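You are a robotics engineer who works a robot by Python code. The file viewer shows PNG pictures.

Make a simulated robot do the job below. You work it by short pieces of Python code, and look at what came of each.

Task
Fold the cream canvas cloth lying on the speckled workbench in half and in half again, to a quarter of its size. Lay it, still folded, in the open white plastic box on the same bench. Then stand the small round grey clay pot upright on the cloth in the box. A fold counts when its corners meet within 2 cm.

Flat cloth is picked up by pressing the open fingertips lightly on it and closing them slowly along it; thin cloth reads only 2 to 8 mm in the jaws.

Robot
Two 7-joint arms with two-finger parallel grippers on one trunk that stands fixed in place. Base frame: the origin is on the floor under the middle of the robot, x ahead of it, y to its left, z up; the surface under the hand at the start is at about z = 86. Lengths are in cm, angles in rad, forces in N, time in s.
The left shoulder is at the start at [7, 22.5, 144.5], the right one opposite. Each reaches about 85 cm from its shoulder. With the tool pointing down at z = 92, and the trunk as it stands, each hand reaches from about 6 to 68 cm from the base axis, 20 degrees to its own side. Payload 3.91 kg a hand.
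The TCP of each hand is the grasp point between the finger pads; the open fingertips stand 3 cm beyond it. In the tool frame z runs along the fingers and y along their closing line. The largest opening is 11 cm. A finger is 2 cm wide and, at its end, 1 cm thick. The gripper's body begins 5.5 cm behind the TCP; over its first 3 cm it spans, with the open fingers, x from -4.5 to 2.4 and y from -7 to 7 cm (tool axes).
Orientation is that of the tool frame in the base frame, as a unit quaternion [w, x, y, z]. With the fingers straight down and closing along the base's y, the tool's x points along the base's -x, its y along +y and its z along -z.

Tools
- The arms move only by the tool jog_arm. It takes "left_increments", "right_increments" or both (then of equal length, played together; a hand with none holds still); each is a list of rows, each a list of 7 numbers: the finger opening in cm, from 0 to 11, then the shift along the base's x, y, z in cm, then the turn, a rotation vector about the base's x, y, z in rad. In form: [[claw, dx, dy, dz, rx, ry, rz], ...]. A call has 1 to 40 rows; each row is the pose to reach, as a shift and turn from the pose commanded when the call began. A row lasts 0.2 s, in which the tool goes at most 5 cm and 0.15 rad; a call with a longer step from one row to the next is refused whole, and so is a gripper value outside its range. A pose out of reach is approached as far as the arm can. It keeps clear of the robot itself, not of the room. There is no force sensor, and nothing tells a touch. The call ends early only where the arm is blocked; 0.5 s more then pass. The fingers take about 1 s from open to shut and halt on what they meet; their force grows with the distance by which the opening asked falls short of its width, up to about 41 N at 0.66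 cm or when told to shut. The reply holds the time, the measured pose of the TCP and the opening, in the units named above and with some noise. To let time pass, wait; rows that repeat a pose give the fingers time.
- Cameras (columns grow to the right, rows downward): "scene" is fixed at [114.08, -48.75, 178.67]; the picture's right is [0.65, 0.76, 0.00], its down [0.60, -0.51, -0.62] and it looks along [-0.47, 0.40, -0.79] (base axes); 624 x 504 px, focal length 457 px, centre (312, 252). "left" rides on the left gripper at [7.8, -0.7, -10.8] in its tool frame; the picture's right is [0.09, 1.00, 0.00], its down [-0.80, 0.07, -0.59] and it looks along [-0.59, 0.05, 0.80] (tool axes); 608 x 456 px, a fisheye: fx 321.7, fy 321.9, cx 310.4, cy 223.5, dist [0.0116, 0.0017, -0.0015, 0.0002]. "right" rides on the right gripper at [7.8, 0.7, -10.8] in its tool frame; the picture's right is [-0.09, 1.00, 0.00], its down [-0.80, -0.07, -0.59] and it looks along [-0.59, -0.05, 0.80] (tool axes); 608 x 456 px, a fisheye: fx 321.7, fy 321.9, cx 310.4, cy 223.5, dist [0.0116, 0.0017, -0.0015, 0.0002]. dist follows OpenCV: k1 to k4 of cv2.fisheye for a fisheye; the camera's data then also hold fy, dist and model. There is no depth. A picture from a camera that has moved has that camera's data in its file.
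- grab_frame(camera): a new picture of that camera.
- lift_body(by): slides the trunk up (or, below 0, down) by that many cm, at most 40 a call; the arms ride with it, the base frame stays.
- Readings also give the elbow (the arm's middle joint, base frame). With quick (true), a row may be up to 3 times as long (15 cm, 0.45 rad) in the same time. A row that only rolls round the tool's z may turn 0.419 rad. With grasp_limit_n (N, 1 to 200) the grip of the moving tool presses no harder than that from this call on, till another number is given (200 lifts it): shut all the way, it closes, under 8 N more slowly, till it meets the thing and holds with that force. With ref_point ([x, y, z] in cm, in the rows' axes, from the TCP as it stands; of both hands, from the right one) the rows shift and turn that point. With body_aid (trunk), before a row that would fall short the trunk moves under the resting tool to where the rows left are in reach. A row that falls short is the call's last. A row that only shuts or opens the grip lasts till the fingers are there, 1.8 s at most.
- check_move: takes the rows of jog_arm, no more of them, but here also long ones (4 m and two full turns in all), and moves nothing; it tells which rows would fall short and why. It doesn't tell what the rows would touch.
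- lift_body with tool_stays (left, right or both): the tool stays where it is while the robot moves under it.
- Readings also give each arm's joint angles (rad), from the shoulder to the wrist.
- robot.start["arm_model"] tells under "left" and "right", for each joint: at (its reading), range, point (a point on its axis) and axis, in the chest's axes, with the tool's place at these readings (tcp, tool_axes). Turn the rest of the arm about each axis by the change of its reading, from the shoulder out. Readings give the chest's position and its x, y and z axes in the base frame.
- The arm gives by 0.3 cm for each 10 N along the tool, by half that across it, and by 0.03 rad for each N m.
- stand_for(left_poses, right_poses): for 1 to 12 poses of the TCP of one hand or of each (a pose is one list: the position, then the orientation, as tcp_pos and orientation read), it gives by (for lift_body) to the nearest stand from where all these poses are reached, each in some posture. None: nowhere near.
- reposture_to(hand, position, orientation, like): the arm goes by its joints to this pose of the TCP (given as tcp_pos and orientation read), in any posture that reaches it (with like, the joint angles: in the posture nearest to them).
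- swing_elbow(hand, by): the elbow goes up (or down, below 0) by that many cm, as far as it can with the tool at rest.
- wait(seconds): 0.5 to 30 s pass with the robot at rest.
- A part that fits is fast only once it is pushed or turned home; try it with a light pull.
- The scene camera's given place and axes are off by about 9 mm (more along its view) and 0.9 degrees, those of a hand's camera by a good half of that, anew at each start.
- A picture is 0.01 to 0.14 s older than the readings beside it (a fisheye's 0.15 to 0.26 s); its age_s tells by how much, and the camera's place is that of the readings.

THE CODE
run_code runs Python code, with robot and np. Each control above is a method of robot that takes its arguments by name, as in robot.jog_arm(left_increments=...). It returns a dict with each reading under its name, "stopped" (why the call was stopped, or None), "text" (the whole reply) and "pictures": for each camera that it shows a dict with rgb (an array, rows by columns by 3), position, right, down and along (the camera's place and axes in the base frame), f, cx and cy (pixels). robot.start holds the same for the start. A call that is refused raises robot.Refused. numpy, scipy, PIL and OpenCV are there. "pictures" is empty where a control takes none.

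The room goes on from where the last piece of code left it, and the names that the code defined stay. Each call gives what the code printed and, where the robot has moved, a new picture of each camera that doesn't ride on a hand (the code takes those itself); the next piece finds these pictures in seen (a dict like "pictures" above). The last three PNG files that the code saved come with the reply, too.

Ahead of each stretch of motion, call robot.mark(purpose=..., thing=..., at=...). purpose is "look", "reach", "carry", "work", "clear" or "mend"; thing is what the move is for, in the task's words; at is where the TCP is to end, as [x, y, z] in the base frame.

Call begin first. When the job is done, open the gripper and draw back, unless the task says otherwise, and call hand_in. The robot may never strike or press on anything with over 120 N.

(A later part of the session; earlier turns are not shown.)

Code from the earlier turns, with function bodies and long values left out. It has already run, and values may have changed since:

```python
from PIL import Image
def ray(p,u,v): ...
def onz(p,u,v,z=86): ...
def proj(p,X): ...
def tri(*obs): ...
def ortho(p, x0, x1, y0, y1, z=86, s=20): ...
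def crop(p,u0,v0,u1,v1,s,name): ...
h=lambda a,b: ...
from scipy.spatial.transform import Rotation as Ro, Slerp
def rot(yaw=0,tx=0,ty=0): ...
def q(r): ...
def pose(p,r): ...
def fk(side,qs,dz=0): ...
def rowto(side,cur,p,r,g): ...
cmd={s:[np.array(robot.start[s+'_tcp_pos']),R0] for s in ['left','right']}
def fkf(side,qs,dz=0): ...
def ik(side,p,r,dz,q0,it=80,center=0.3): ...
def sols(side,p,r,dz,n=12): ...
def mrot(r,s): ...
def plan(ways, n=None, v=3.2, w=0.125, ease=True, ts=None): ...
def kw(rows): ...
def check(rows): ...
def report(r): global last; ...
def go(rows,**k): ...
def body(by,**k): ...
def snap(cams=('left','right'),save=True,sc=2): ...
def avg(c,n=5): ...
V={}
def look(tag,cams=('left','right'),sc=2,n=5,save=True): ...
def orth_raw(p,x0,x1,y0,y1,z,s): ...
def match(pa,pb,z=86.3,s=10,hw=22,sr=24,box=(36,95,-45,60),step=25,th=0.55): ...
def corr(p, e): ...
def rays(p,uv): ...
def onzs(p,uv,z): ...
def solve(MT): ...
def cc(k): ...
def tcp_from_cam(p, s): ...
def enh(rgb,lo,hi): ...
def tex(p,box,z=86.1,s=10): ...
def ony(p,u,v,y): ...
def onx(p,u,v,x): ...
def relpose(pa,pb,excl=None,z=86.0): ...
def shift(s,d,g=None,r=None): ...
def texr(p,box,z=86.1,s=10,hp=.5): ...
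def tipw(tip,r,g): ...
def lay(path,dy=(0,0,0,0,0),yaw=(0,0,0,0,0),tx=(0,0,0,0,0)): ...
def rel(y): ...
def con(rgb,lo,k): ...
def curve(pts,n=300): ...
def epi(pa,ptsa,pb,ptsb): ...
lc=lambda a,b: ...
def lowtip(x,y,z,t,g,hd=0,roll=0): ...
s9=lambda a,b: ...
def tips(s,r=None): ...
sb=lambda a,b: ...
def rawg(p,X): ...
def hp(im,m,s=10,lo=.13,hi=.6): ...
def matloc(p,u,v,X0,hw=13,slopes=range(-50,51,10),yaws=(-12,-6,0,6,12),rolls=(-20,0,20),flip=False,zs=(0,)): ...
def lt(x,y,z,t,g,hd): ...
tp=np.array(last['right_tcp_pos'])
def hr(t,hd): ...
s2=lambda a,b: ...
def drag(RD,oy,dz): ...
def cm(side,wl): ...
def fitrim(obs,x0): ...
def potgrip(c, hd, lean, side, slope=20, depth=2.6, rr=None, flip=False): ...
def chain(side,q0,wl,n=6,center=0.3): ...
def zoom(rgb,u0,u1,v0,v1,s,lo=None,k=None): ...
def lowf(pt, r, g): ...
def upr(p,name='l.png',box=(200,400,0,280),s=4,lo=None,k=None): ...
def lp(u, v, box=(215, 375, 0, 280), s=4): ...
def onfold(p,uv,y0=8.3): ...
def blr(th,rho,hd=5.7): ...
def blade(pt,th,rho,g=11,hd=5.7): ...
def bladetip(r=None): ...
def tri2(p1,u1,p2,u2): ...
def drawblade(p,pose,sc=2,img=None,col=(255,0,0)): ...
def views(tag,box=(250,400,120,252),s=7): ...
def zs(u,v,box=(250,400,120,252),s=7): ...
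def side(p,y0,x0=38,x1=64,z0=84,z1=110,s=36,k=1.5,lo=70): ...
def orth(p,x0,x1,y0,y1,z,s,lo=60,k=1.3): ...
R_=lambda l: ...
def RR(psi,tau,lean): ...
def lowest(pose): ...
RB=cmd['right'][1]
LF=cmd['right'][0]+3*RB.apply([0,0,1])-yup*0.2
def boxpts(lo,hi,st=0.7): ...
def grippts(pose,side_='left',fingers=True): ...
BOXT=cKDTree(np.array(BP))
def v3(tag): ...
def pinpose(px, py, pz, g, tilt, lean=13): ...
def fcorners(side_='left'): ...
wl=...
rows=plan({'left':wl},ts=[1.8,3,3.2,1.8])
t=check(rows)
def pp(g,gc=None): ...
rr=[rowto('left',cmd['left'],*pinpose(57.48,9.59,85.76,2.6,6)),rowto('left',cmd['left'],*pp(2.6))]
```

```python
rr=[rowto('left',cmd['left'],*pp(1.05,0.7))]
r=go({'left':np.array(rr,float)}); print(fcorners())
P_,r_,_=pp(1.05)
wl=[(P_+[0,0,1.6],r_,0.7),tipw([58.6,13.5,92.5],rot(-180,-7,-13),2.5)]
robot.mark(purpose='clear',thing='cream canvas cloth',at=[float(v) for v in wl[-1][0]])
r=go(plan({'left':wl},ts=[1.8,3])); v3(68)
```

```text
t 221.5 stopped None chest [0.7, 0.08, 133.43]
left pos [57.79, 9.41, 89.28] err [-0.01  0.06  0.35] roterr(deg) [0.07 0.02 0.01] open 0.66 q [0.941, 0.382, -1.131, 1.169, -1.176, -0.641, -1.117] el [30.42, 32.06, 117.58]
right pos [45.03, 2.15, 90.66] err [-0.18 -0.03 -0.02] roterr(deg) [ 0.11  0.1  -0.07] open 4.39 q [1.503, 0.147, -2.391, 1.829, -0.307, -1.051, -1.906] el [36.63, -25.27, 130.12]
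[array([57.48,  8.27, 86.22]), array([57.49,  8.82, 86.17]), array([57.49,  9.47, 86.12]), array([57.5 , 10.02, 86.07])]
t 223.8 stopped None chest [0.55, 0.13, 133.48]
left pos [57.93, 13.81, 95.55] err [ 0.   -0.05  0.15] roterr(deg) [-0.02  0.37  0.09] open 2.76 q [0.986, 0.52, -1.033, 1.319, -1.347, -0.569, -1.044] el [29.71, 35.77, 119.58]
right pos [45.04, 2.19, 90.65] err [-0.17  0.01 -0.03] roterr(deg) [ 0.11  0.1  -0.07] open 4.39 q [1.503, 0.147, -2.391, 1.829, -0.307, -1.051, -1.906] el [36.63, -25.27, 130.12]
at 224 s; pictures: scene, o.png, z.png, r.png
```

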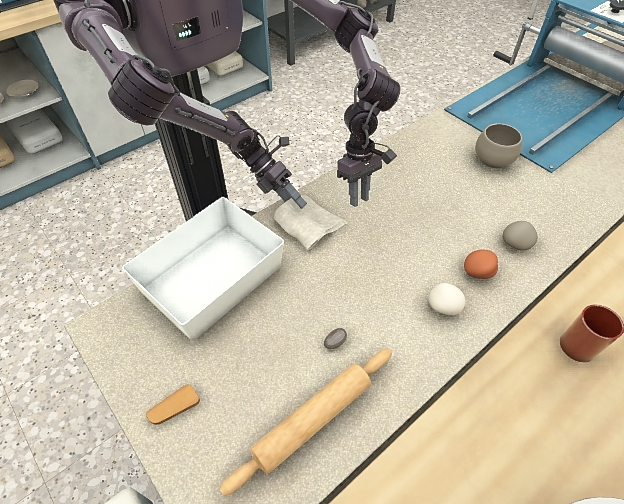

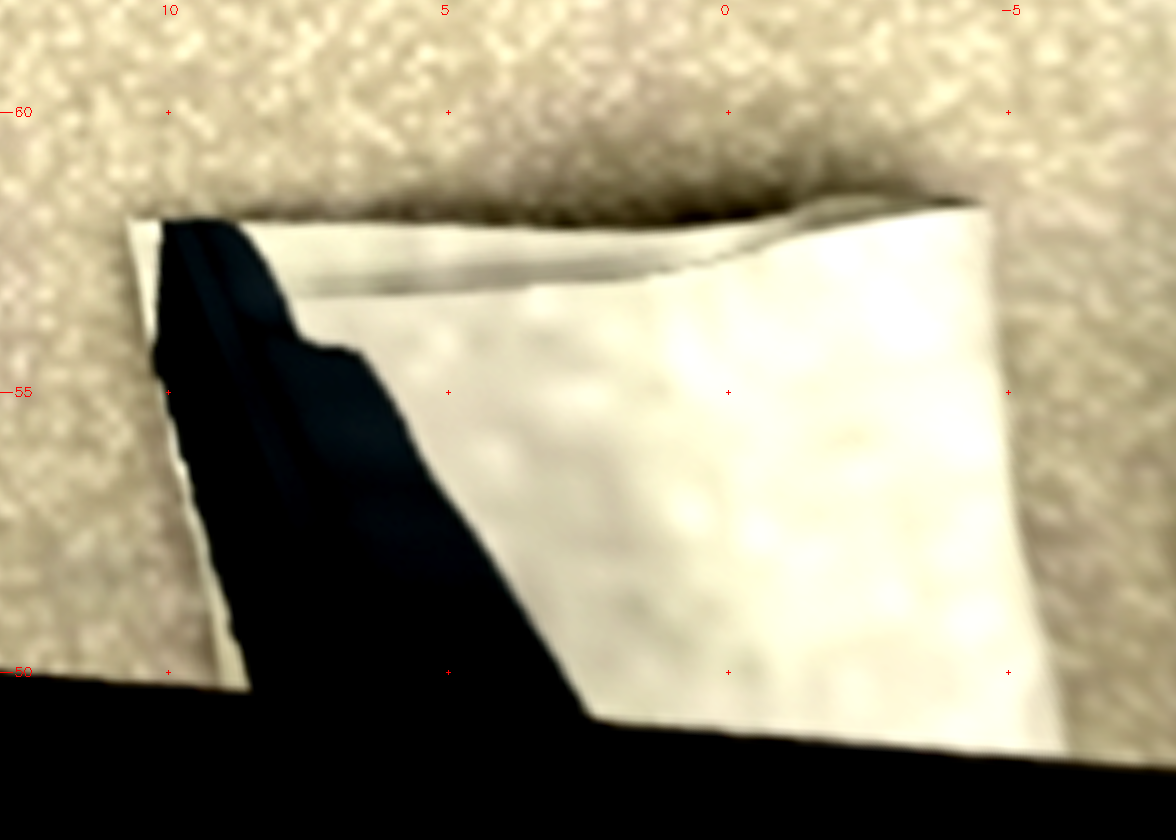

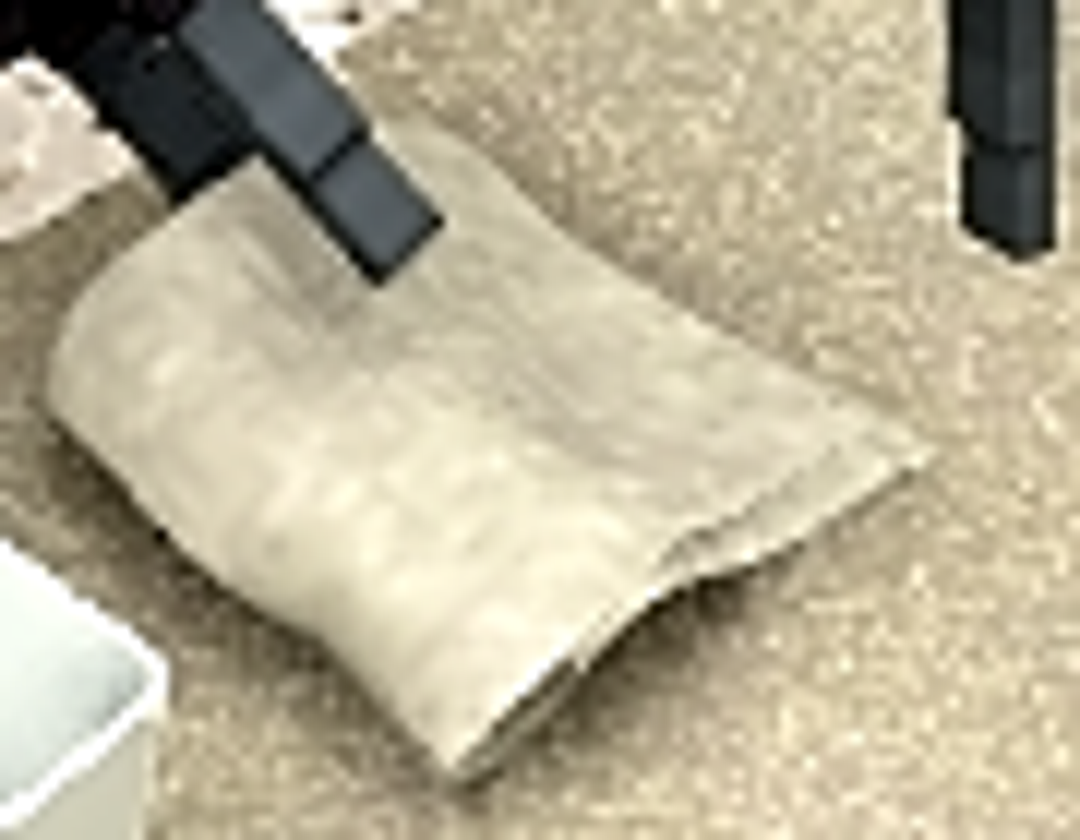

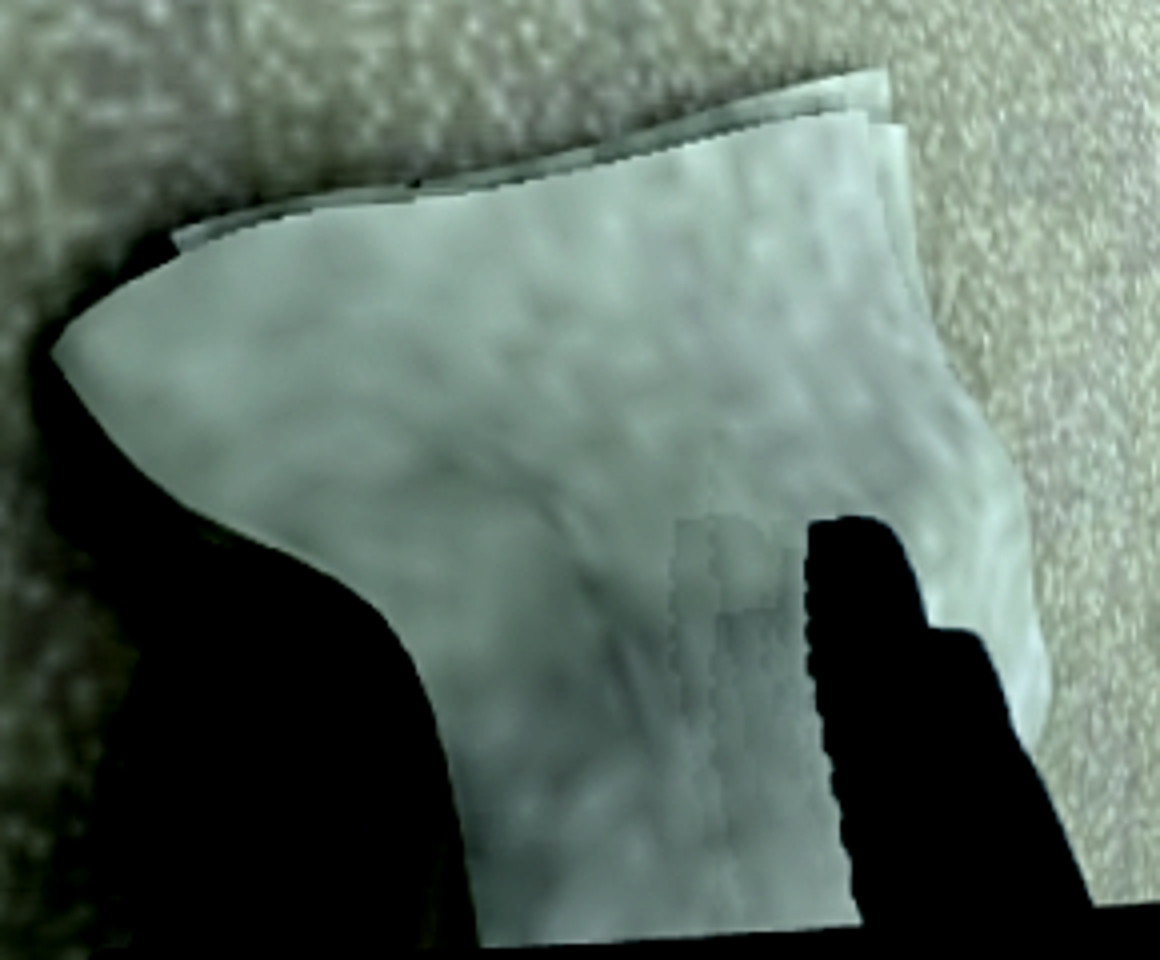

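```python
import inspect
v3(69)
Image.fromarray(V[69,'scene']['rgb']).resize((1248,1008),Image.BICUBIC).save('s.png')
Image.fromarray(V[69,'left']['rgb']).resize((1216,912),Image.BICUBIC).save('l.png')
Image.fromarray(V[69,'right']['rgb']).resize((1216,912),Image.BICUBIC).save('r.png')
```

```text
at 224 s; pictures: s.png, l.png, r.png
```

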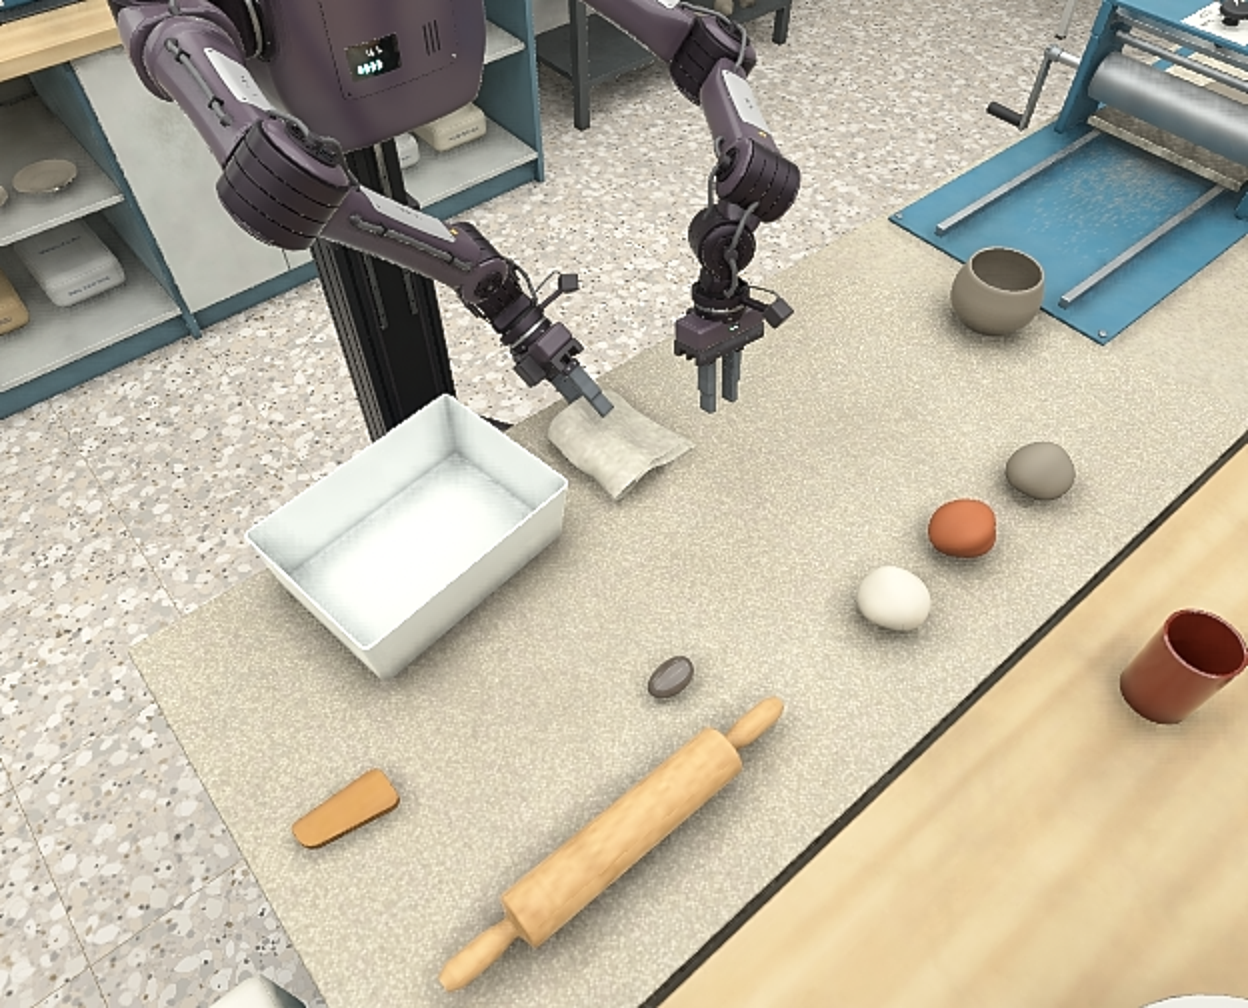

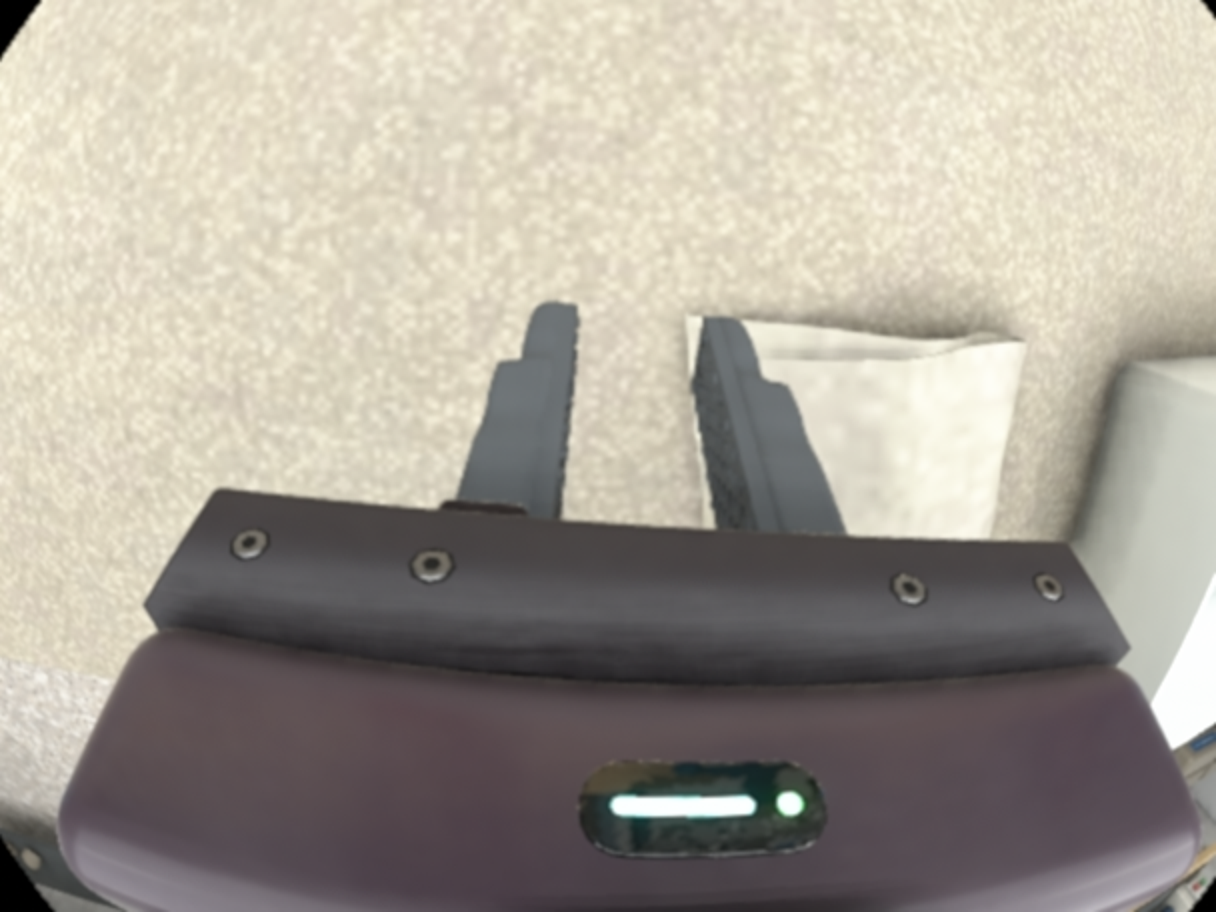

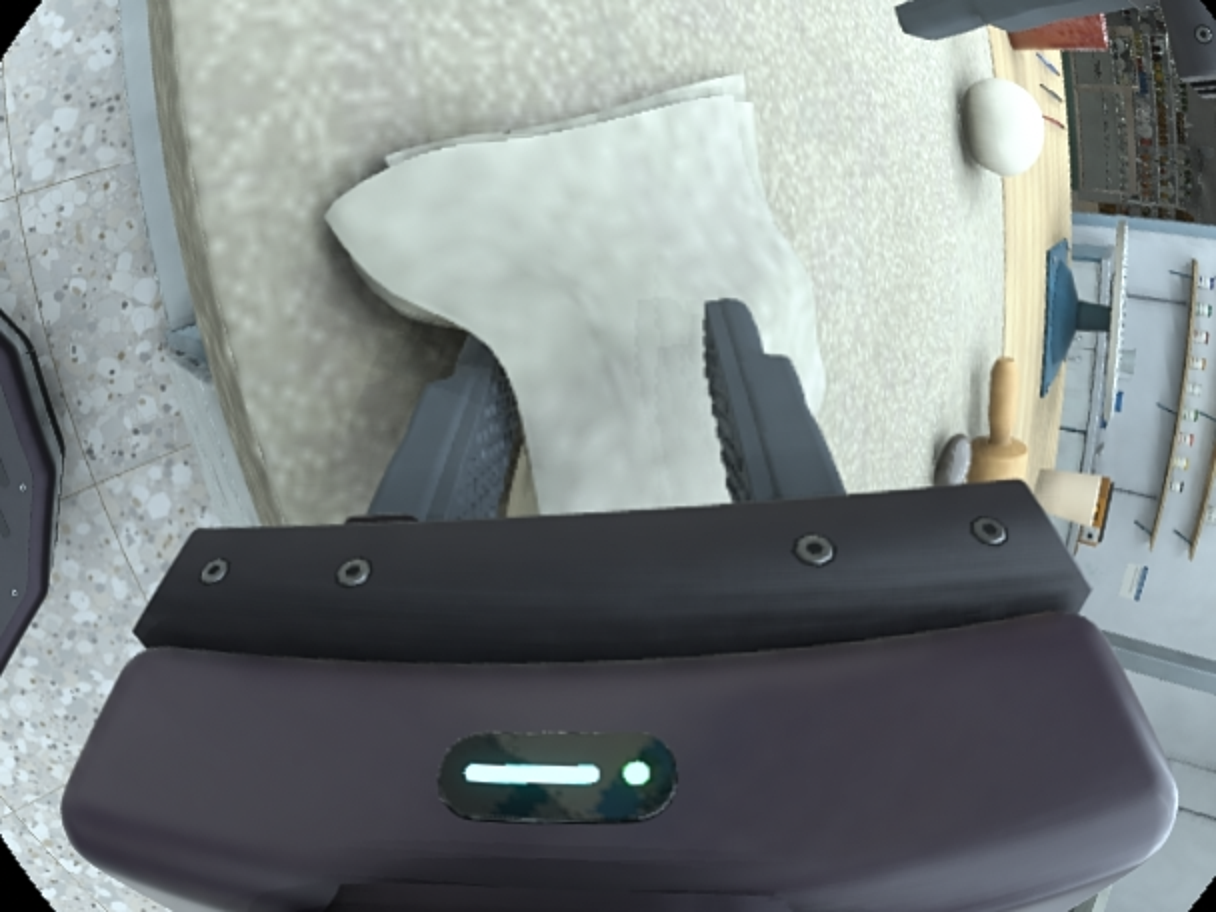

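```python
np.set_printoptions(precision=2,suppress=True,linewidth=170)
qL=np.array(last['left_joint angles'])
def chn(side,q0,wl,dz=-10,n=8,center=0.3):
    x=np.array(q0,float); a,b,_,_=fkf(side,x,dz); p0=a; r0=Ro.from_matrix(b); out=[]
    for p1,r1 in wl:
        worst=0; mm=9
        for k in range(1,n+1):
            t=k/n; pp=p0+(p1-p0)*t; rr=Ro.from_rotvec((r1*r0.inv()).as_rotvec()*t)*r0
            x,e,m,el=ik(side,pp,rr,dz,x,it=22,center=center); worst=max(worst,e); mm=min(mm,m)
        out.append((x,worst,mm,el,e,m)); p0,r0=p1,r1
    return out
PC=np.array([67.19,62.41,94.98]); PP=np.array([50.6,-27.5,95.9])
res=[]
for side_ in(1,-1):
  for flip in(False,True):
    for lean in(30,38,46):
      for hp in(-40,-60,-80):
        pk=potgrip(PC,35,lean,side_,flip=flip); pl=potgrip(PP,hp,lean,side_,flip=flip)
        md=potgrip([62,15,108],(35+hp)/2,lean,side_,flip=flip); ab=(pl[0]+[0,0,12],pl[1])
        o=chn('left',qL,[pk,md,ab,pl],n=5)
        cl=BOXT.query(grippts((pl[0],pl[1],2.5)))[0].min()
        print(side_,flip,lean,hp,'turn %.0f'%np.degrees((pk[1]*cmd['left'][1].inv()).magnitude()),'err',np.array([a[1] for a in o]),'marg',np.array([a[5] for a in o]),'clear %.1f'%cl,'q4',o[0][0][3].round(2),o[-1][0][3].round(2))
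```

```text
1 False 30 -40 turn 46 err [0.47 0.   0.   0.  ] marg [0.12 0.35 0.04 0.07] clear 3.0 q4 0.24 0.86
1 False 30 -60 turn 46 err [0.47 0.   0.   0.  ] marg [0.12 0.44 0.1  0.11] clear 2.0 q4 0.24 0.83
1 False 30 -80 turn 46 err [0.47 0.   0.   0.  ] marg [0.12 0.32 0.12 0.07] clear 1.6 q4 0.24 0.7
1 False 38 -40 turn 49 err [0. 0. 0. 0.] marg [0.23 0.14 0.09 0.14] clear 2.9 q4 0.26 0.98
1 False 38 -60 turn 49 err [0. 0. 0. 0.] marg [0.23 0.35 0.24 0.21] clear 2.0 q4 0.26 0.97
1 False 38 -80 turn 49 err [0. 0. 0. 0.] marg [0.23 0.51 0.25 0.17] clear 1.6 q4 0.26 0.83
1 False 46 -40 turn 52 err [0. 0. 0. 0.] marg [0.53 0.45 0.26 0.23] clear 2.5 q4 0.57 1.09
1 False 46 -60 turn 52 err [0. 0. 0. 0.] marg [0.53 0.68 0.35 0.29] clear 1.9 q4 0.57 1.06
1 False 46 -80 turn 52 err [0. 0. 0. 0.] marg [0.53 0.75 0.34 0.24] clear 1.5 q4 0.57 0.88
1 True 30 -40 turn 157 err [22.08 28.77 21.19 23.32] marg [0. 0. 0. 0.] clear 2.5 q4 0.13 1.02
1 True 30 -60 turn 157 err [22.08 30.27 21.68 25.62] marg [0. 0. 0. 0.] clear 2.0 q4 0.13 1.01
1 True 30 -80 turn 157 err [22.08 33.22 29.98 33.58] marg [0. 0. 0. 0.] clear 1.6 q4 0.13 0.79
1 True 38 -40 turn 159 err [20.05 28.81 19.75 21.84] marg [0. 0. 0. 0.] clear 0.9 q4 0.27 1.11
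1 True 38 -60 turn 159 err [20.05 31.69 23.12 25.99] marg [0. 0. 0. 0.] clear 0.4 q4 0.27 1.11
1 True 38 -80 turn 159 err [20.05 35.19 32.9  35.19] marg [0. 0. 0. 0.] clear 0.3 q4 0.27 0.85
1 True 46 -40 turn 162 err [22.99 31.52 18.82 20.65] marg [0. 0. 0. 0.] clear 0.1 q4 0.65 1.16
1 True 46 -60 turn 162 err [22.99 35.77 26.19 27.98] marg [0. 0. 0. 0.] clear 0.2 q4 0.65 1.17
1 True 46 -80 turn 162 err [22.99 39.49 37.2  37.2 ] marg [0. 0. 0. 0.] clear 0.2 q4 0.65 0.83
-1 False 30 -40 turn 45 err [ 0.52 83.2  38.12 42.24] marg [0.02 0.   0.   0.  ] clear 2.9 q4 0.06 0.03
-1 False 30 -60 turn 45 err [ 0.52 88.55 35.37 33.07] marg [0.02 0.   0.   0.  ] clear 2.7 q4 0.06 0.03
-1 False 30 -80 turn 45 err [ 0.52 94.28 38.17 20.8 ] marg [0.02 0.   0.   0.  ] clear 2.1 q4 0.06 0.03
-1 False 38 -40 turn 50 err [0. 0. 0. 0.] marg [0.21 0.53 0.17 0.14] clear 1.7 q4 0.25 0.97
-1 False 38 -60 turn 50 err [0. 0. 0. 0.] marg [0.21 0.54 0.23 0.18] clear 2.1 q4 0.25 0.94
-1 False 38 -80 turn 50 err [0. 0. 0. 0.] marg [0.21 0.54 0.22 0.12] clear 2.1 q4 0.25 0.77
-1 False 46 -40 turn 55 err [0. 0. 0. 0.] marg [0.54 0.73 0.23 0.2 ] clear 0.4 q4 0.57 1.07
-1 False 46 -60 turn 55 err [0. 0. 0. 0.] marg [0.54 0.72 0.31 0.27] clear 0.9 q4 0.57 1.05
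-1 False 46 -80 turn 55 err [0. 0. 0. 0.] marg [0.54 0.72 0.31 0.23] clear 2.1 q4 0.57 0.89
-1 True 30 -40 turn 143 err [  4.44 120.16 100.22  90.01] marg [0. 0. 0. 0.] clear 2.0 q4 0.03 0.03
-1 True 30 -60 turn 143 err [  4.44 120.06 100.43  91.33] marg [0. 0. 0. 0.] clear 2.5 q4 0.03 0.03
-1 True 30 -80 turn 143 err [  4.44 120.   100.95  93.46] marg [0. 0. 0. 0.] clear 2.1 q4 0.03 0.03
-1 True 38 -40 turn 143 err [ 7.52 20.73  9.66 14.17] marg [0. 0. 0. 0.] clear 0.9 q4 0.48 1.1
-1 True 38 -60 turn 143 err [ 7.52 23.38 17.01 16.98] marg [0. 0. 0. 0.] clear 0.4 q4 0.48 1.02
-1 True 38 -80 turn 143 err [ 7.52 26.69 23.42 21.57] marg [0. 0. 0. 0.] clear 0.8 q4 0.48 0.71
-1 True 46 -40 turn 143 err [ 8.77 22.26  9.73 14.39] marg [0. 0. 0. 0.] clear 0.3 q4 0.63 1.15
-1 True 46 -60 turn 143 err [ 8.77 25.46 19.35 18.34] marg [0. 0. 0. 0.] clear 0.2 q4 0.63 1.08
-1 True 46 -80 turn 143 err [ 8.77 28.37 25.7  23.09] marg [0. 0. 0. 0.] clear 0.2 q4 0.63 0.8
at 224 s; pictures: none, as the robot has not moved
```

```python
pk=potgrip(PC,35,40,1)
zt=pk[1].apply([0,0,1])
hov=(pk[0]-13*zt,pk[1],4.5)
print(pk[0],hov[0],hov[0]+3*zt)
midL=(np.array([57.5,30,103.5]),Ro.from_rotvec((pk[1]*cmd['left'][1].inv()).as_rotvec()*0.4)*cmd['left'][1],3.2)
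rl=plan({'left':[midL,hov]},v=4.0)['left']; n=len(rl); print(n)
gs=[3.6,2.7,1.8,0.9,0,0]+[0]*(n-6); ge=[4.3,3.7,2.8,1.9,1.1,0.6,0.45]+[0.45]*(n-7)
rr_=np.array([rowto('right',cmd['right'],lowf(LF,RB,b)[0],RB,a) for a,b in zip(gs,ge)])
print(rr_)
rows={'left':rl,'right':rr_}
t=check(rows)
```

```text
[63.49 66.24 94.7 ] [ 58.59  58.66 104.05] [ 59.72  60.41 101.89]
14
[[ 3.6  -0.03  0.   -0.04 -0.    0.    0.  ]
 [ 2.7  -0.24  0.02 -0.26 -0.    0.    0.  ]
 [ 1.8  -0.54  0.04 -0.59 -0.    0.    0.  ]
 [ 0.9  -0.85  0.06 -0.92 -0.    0.    0.  ]
 [ 0.   -1.12  0.08 -1.21 -0.    0.    0.  ]
 [ 0.   -1.29  0.09 -1.4  -0.    0.    0.  ]
 [ 0.   -1.34  0.09 -1.45 -0.    0.    0.  ]
 [ 0.   -1.34  0.09 -1.45 -0.    0.    0.  ]
 [ 0.   -1.34  0.09 -1.45 -0.    0.    0.  ]
 [ 0.   -1.34  0.09 -1.45 -0.    0.    0.  ]
 [ 0.   -1.34  0.09 -1.45 -0.    0.    0.  ]
 [ 0.   -1.34  0.09 -1.45 -0.    0.    0.  ]
 [ 0.   -1.34  0.09 -1.45 -0.    0.    0.  ]
 [ 0.   -1.34  0.09 -1.45 -0.    0.    0.  ]]
14 rows: every row is in reach
at 224 s; pictures: scene
```

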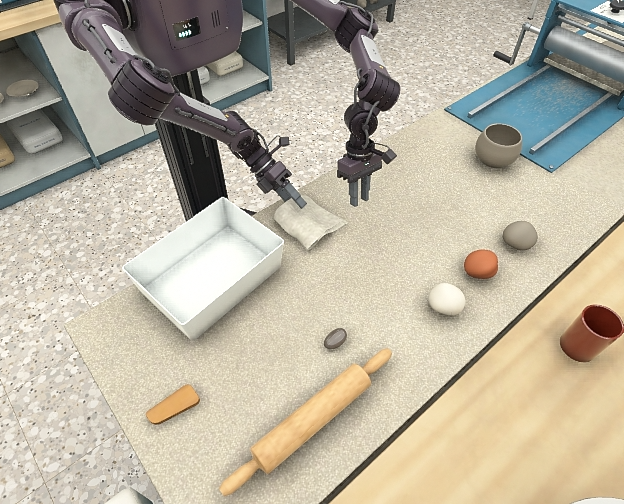

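```python
robot.mark(purpose='reach',thing='cream canvas cloth',at=[float(x) for x in lowf(LF,RB,.45)[0]])
r=go(rows)
V[70,'right']=avg('right',6); V[70,'left']=avg('left',8); V[70,'scene']=avg('scene',12)
zoom(V[70,'scene']['rgb'],260,360,175,255,10,60,1.4).save('z.png')
Image.fromarray(V[70,'left']['rgb']).resize((1216,912),Image.BICUBIC).save('l.png')
Image.fromarray(V[70,'right']['rgb']).resize((1216,912),Image.BICUBIC).save('r.png')
```

```text
t 227.7 stopped None chest [0.53, 0.26, 133.41]
left pos [58.43, 58.68, 104.27] err [-0.16  0.02  0.22] roterr(deg) [-0.18  0.07  0.13] open 4.45 q [1.44, 1.178, -1.662, 1.309, -0.965, -0.674, -1.087] el [20.16, 49.6, 131.29]
right pos [44.1, 2.38, 89.58] err [0.24 0.11 0.36] roterr(deg) [ 0.01 -0.96 -0.17] open 0.48 q [1.482, 0.113, -2.426, 1.82, -0.279, -1.098, -1.894] el [36.55, -24.51, 129.34]
at 228 s; pictures: scene, z.png, l.png, r.png
```

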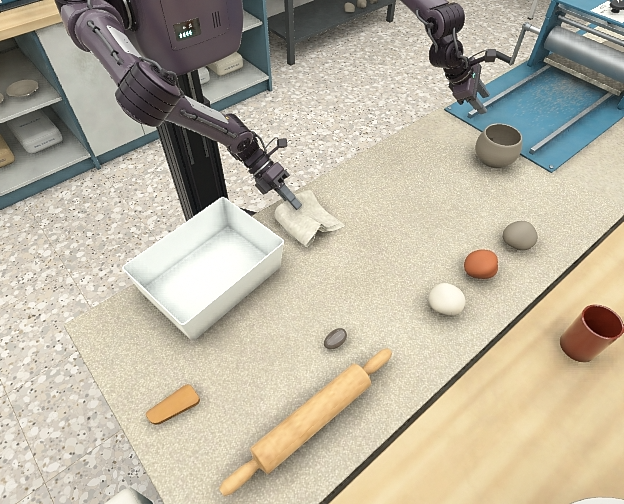

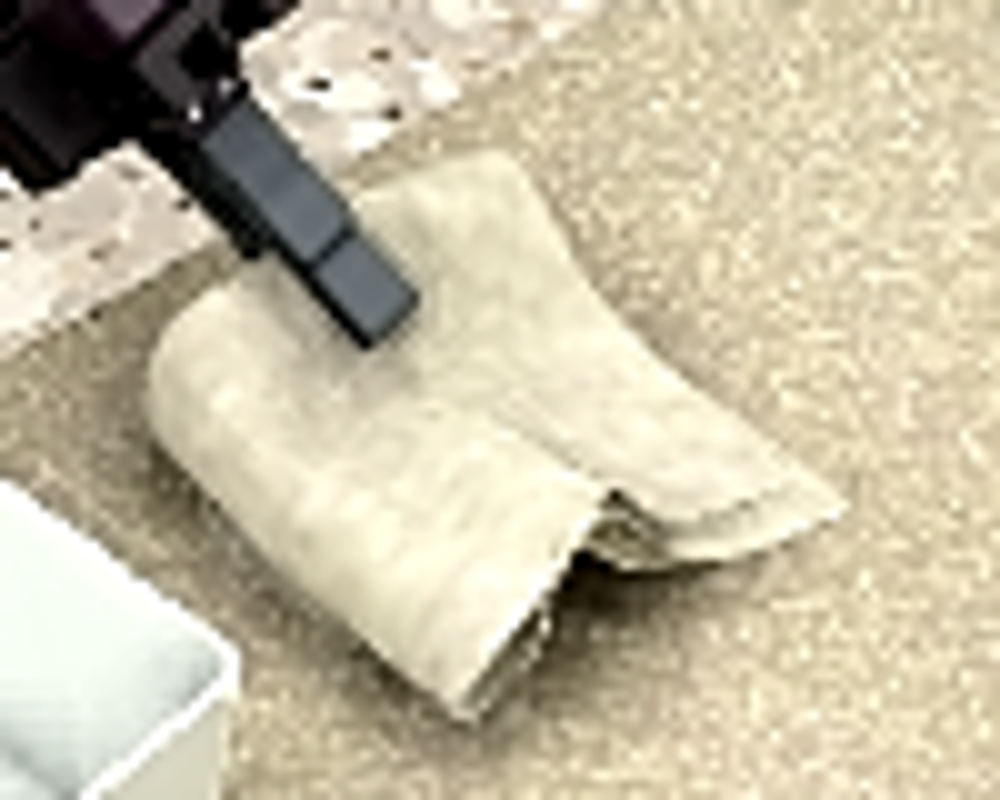

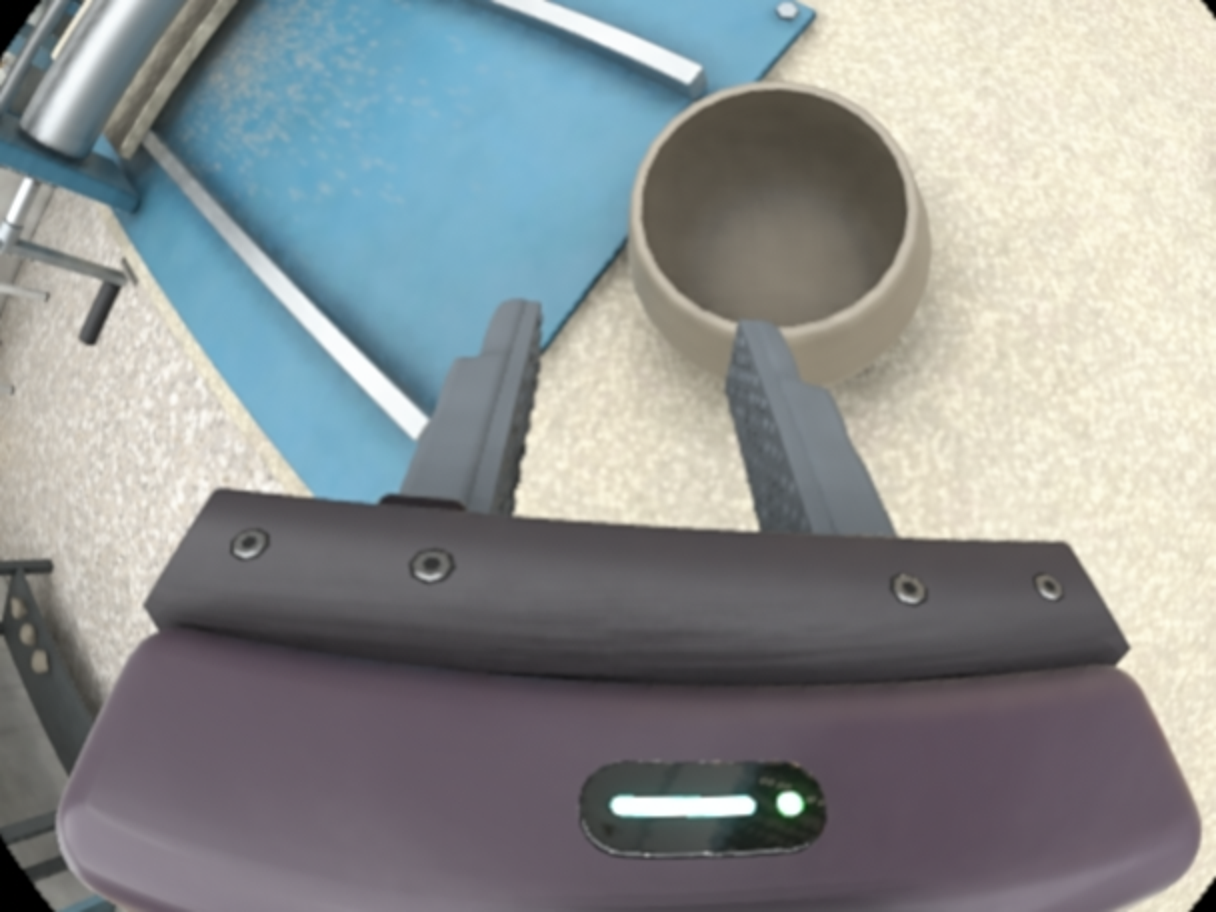

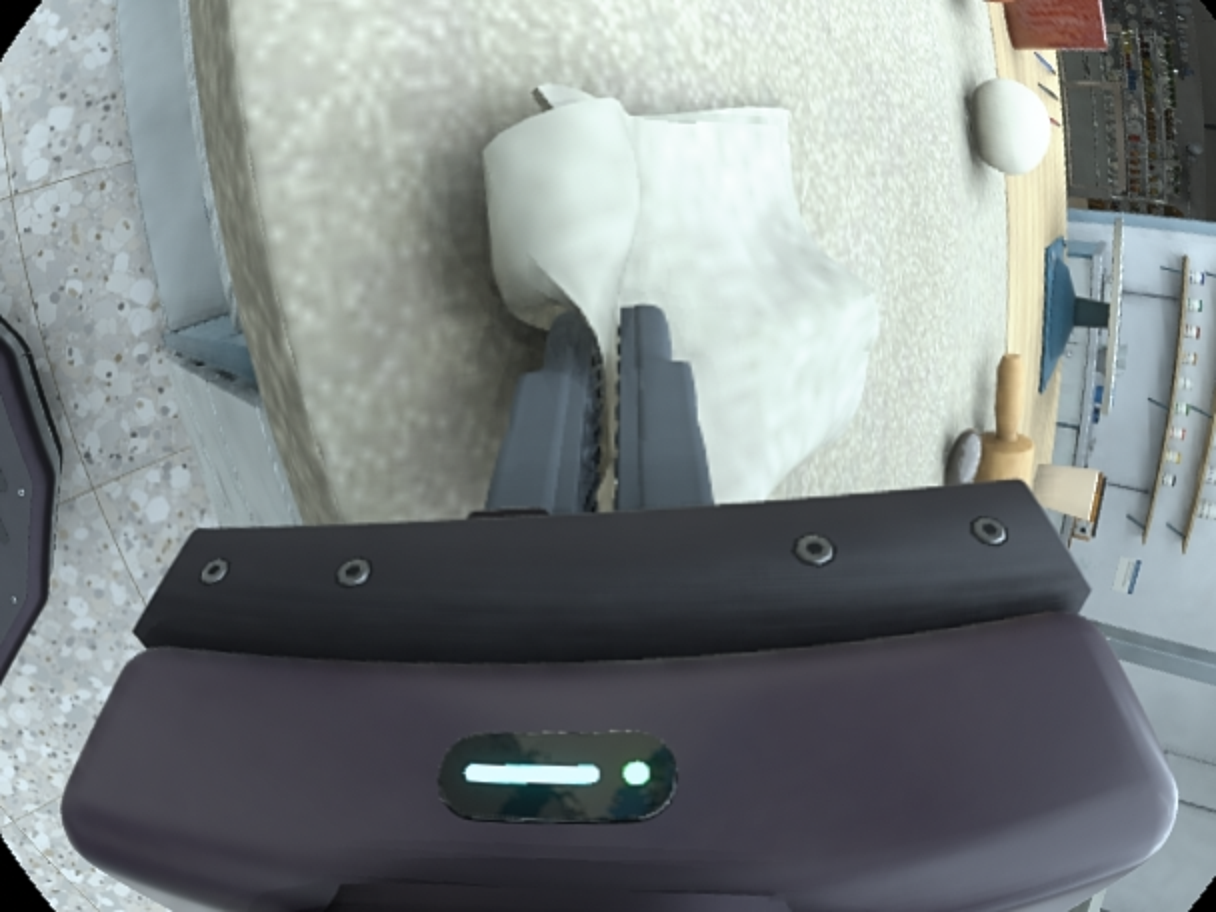

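```python
a=orth(cc((69,'scene')),36,64,-10,16,86.5,22,lo=60,k=1.4); b=orth(cc((70,'scene')),36,64,-10,16,86.5,22,lo=60,k=1.4)
Image.fromarray(np.hstack([a,b])).save('o.png')
BC=np.array([50.3,-26.6,0]); BU=np.array([-0.1305,0.9914,0]); BN=np.array([0.9914,0.1305,0])
def bx(n_,u_,z): return BC+BN*n_+BU*u_+[0,0,z]
W=[tipw((47.3,2.8,92.5),RR(86,42,18),0),tipw((49.5,1.5,103),RR(76,30,19),0),tipw((49.5,-7,113),RR(48,22,20),0),tipw(bx(0,4,113),RR(20,17,20),0),tipw(bx(-0.5,-3,109),RR(7.5,15,20),0)]
rows=plan({'right':W},v=3.0,w=0.11); t=check(rows)
chain('right',last['right_joint angles'],W+[tipw(bx(0,-5,99),RR(7.5,20,20),0),tipw(bx(0,4,88.3),RR(7.5,20,17),0)])
```

```text
20 rows: every row is in reach
   [45.3  2.  94.6] q [ 1.31  0.43 -2.05  1.89 -0.36 -0.99 -2.27] err 0.00 margin 0.52 el [ 33.8  -33.54 126.48]
   [ 47.9   0.9 105.5] q [ 1.46  0.44 -1.67  1.94 -1.15 -0.69 -1.63] err 0.00 margin 0.31 el [ 34.77 -33.53 131.12]
   [ 48.   -7.1 115.6] q [ 2.16  0.44 -2.03  2.08 -1.14 -0.14 -0.88] err 0.00 margin 0.32 el [ 30.64 -33.67 149.36]
   [ 48.5 -22.2 115.7] q [ 2.26  0.79 -2.19  2.13 -1.24 -0.11 -0.73] err 0.00 margin 0.22 el [ 24.91 -42.7  147.78]
   [ 49.1 -29.  111.7] q [ 2.13  0.96 -2.19  2.05 -1.27 -0.22 -0.73] err 0.00 margin 0.19 el [ 23.24 -46.26 143.32]
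   [ 49.8 -30.7 101.6] q [ 1.71  0.96 -2.04  1.92 -1.2  -0.53 -0.84] err 0.00 margin 0.27 el [ 25.53 -46.16 136.12]
   [ 48.8 -21.8  91. ] q [ 1.39  0.62 -1.97  1.67 -1.17 -0.65 -0.68] err 0.00 margin 0.29 el [ 31.92 -38.43 129.02]
at 228 s; pictures: scene, o.png
```

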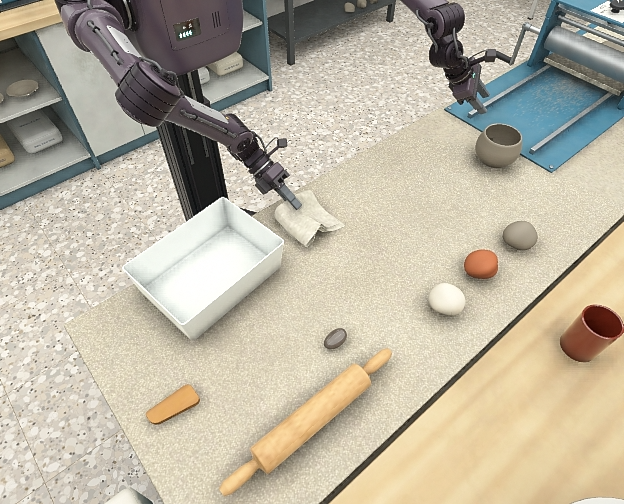

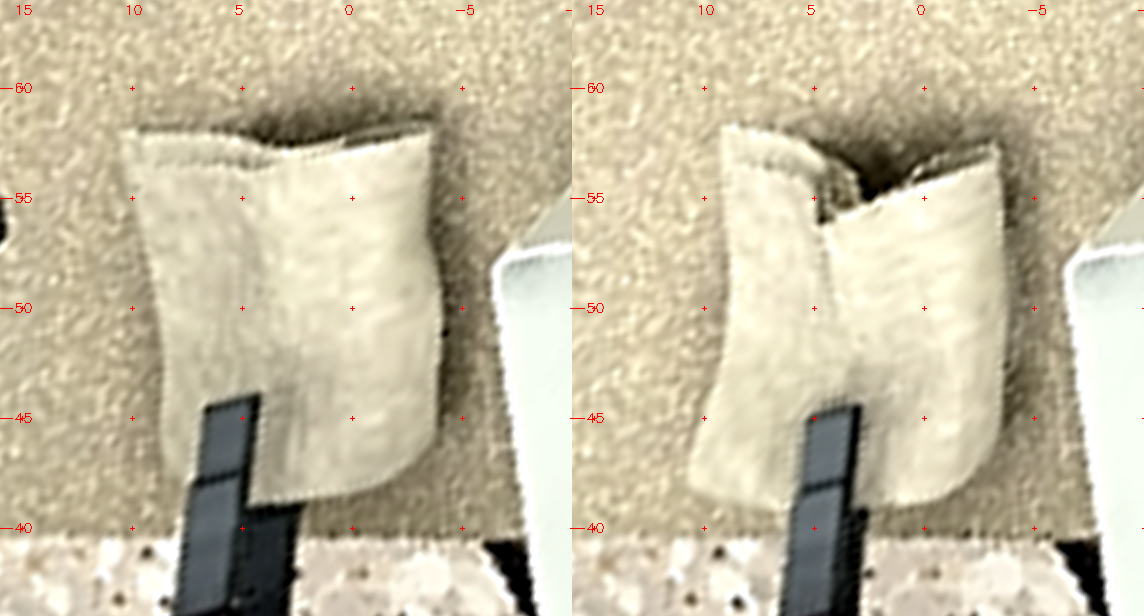

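```python
robot.mark(purpose='carry',thing='cream canvas cloth',at=[float(x) for x in W[-1][0]])
r=go(rows)
V[71,'right']=avg('right',6); V[71,'scene']=avg('scene',12)
zoom(V[71,'scene']['rgb'],110,300,130,345,5,40,1.15).save('z.png')
Image.fromarray(V[71,'right']['rgb']).resize((1216,912),Image.BICUBIC).save('r.png')
```

```text
t 232.2 stopped None chest [0.6, 0.1, 133.66]
left pos [58.45, 58.63, 104.25] err [-0.14 -0.03  0.2 ] roterr(deg) [-0.18  0.07  0.13] open 4.45 q [1.433, 1.176, -1.665, 1.304, -0.955, -0.67, -1.089] el [20.14, 49.53, 131.54]
right pos [49.3, -29.03, 111.7] err [ 0.22  0.02 -0.02] roterr(deg) [ 0.03  0.01 -0.17] open 0.36 q [2.169, 0.972, -2.196, 2.07, -1.29, -0.206, -0.721] el [22.91, -46.29, 142.81]
at 233 s; pictures: scene, z.png, r.png
```

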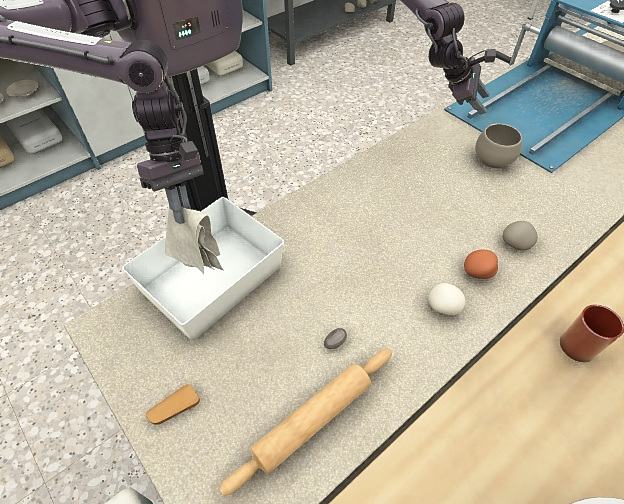

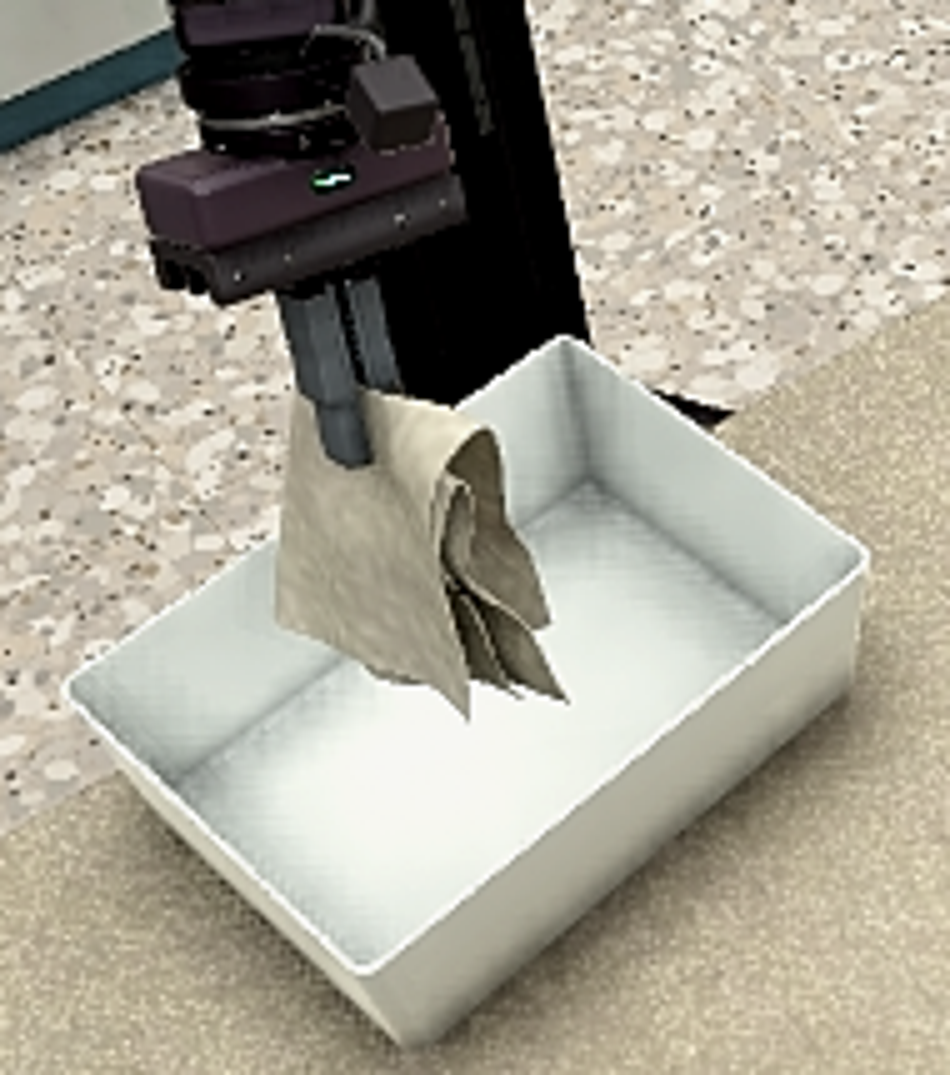

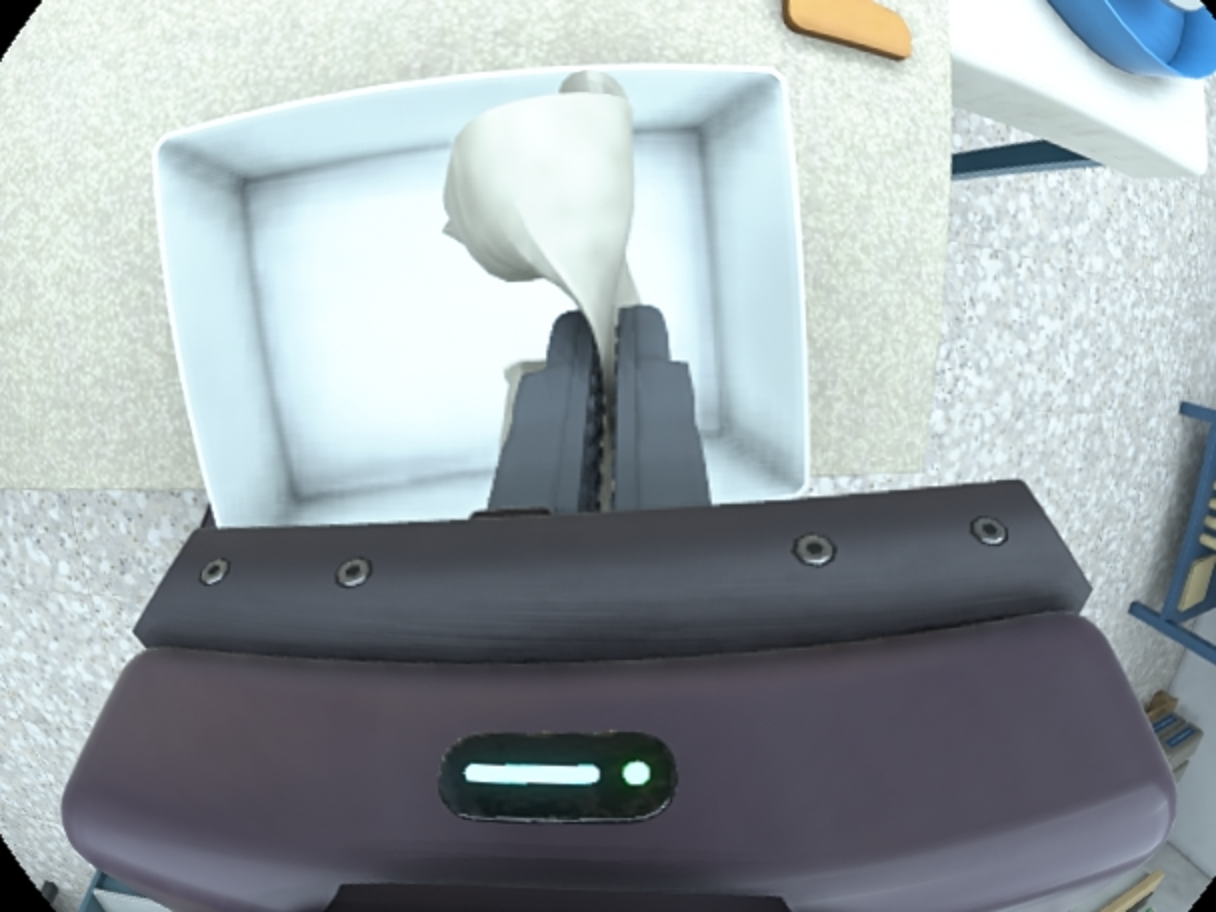

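```python
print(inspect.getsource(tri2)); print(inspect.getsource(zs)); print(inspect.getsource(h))
ps=cc((71,'scene')); pr=cc((71,'right'))
def box_(p): d=np.array(p)-BC; return np.array([d@BN,d@BU,p[2]])
S=lambda u,v: zs(u,v,box=(110,300,130,345),s=5)
tp=tips('right'); print('tips',tp,box_(tp))
for nm,uv in dict(a=(468,720),b=(520,697),c=(568,703),d=(550,625),e=(277,622),f=(375,675)).items():
    print(nm,'tri w right corner',tri2(ps,S(*uv),pr,h(445,232)))
    for z in(94,96,98,100): print('    ',box_(onz(ps,*S(*uv),z)),'dist %.1f'%np.linalg.norm(onz(ps,*S(*uv),z)-tp))
print('floor',[box_(onz(pr,*h(*uv),86.4)) for uv in [(246,181),(700,128),(720,432),(299,500)]])
print('rim',[box_(onz(pr,*h(*uv),96.2)) for uv in [(157,141),(780,68),(808,492)]])
zoom(V[71,'right']['rgb'],200,340,20,220,6,120,1.9).save('r.png')
```

```text
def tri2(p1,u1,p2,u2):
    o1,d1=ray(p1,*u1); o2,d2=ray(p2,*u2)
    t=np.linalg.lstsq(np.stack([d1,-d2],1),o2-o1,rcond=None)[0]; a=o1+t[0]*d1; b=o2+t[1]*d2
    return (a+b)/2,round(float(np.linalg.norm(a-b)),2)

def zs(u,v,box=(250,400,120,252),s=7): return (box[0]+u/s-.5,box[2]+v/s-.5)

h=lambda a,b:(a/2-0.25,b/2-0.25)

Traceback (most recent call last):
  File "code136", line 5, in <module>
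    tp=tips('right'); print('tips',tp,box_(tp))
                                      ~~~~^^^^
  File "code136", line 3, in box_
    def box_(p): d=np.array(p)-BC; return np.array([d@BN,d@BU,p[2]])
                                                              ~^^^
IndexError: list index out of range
at 233 s; pictures: none, as the robot has not moved
```

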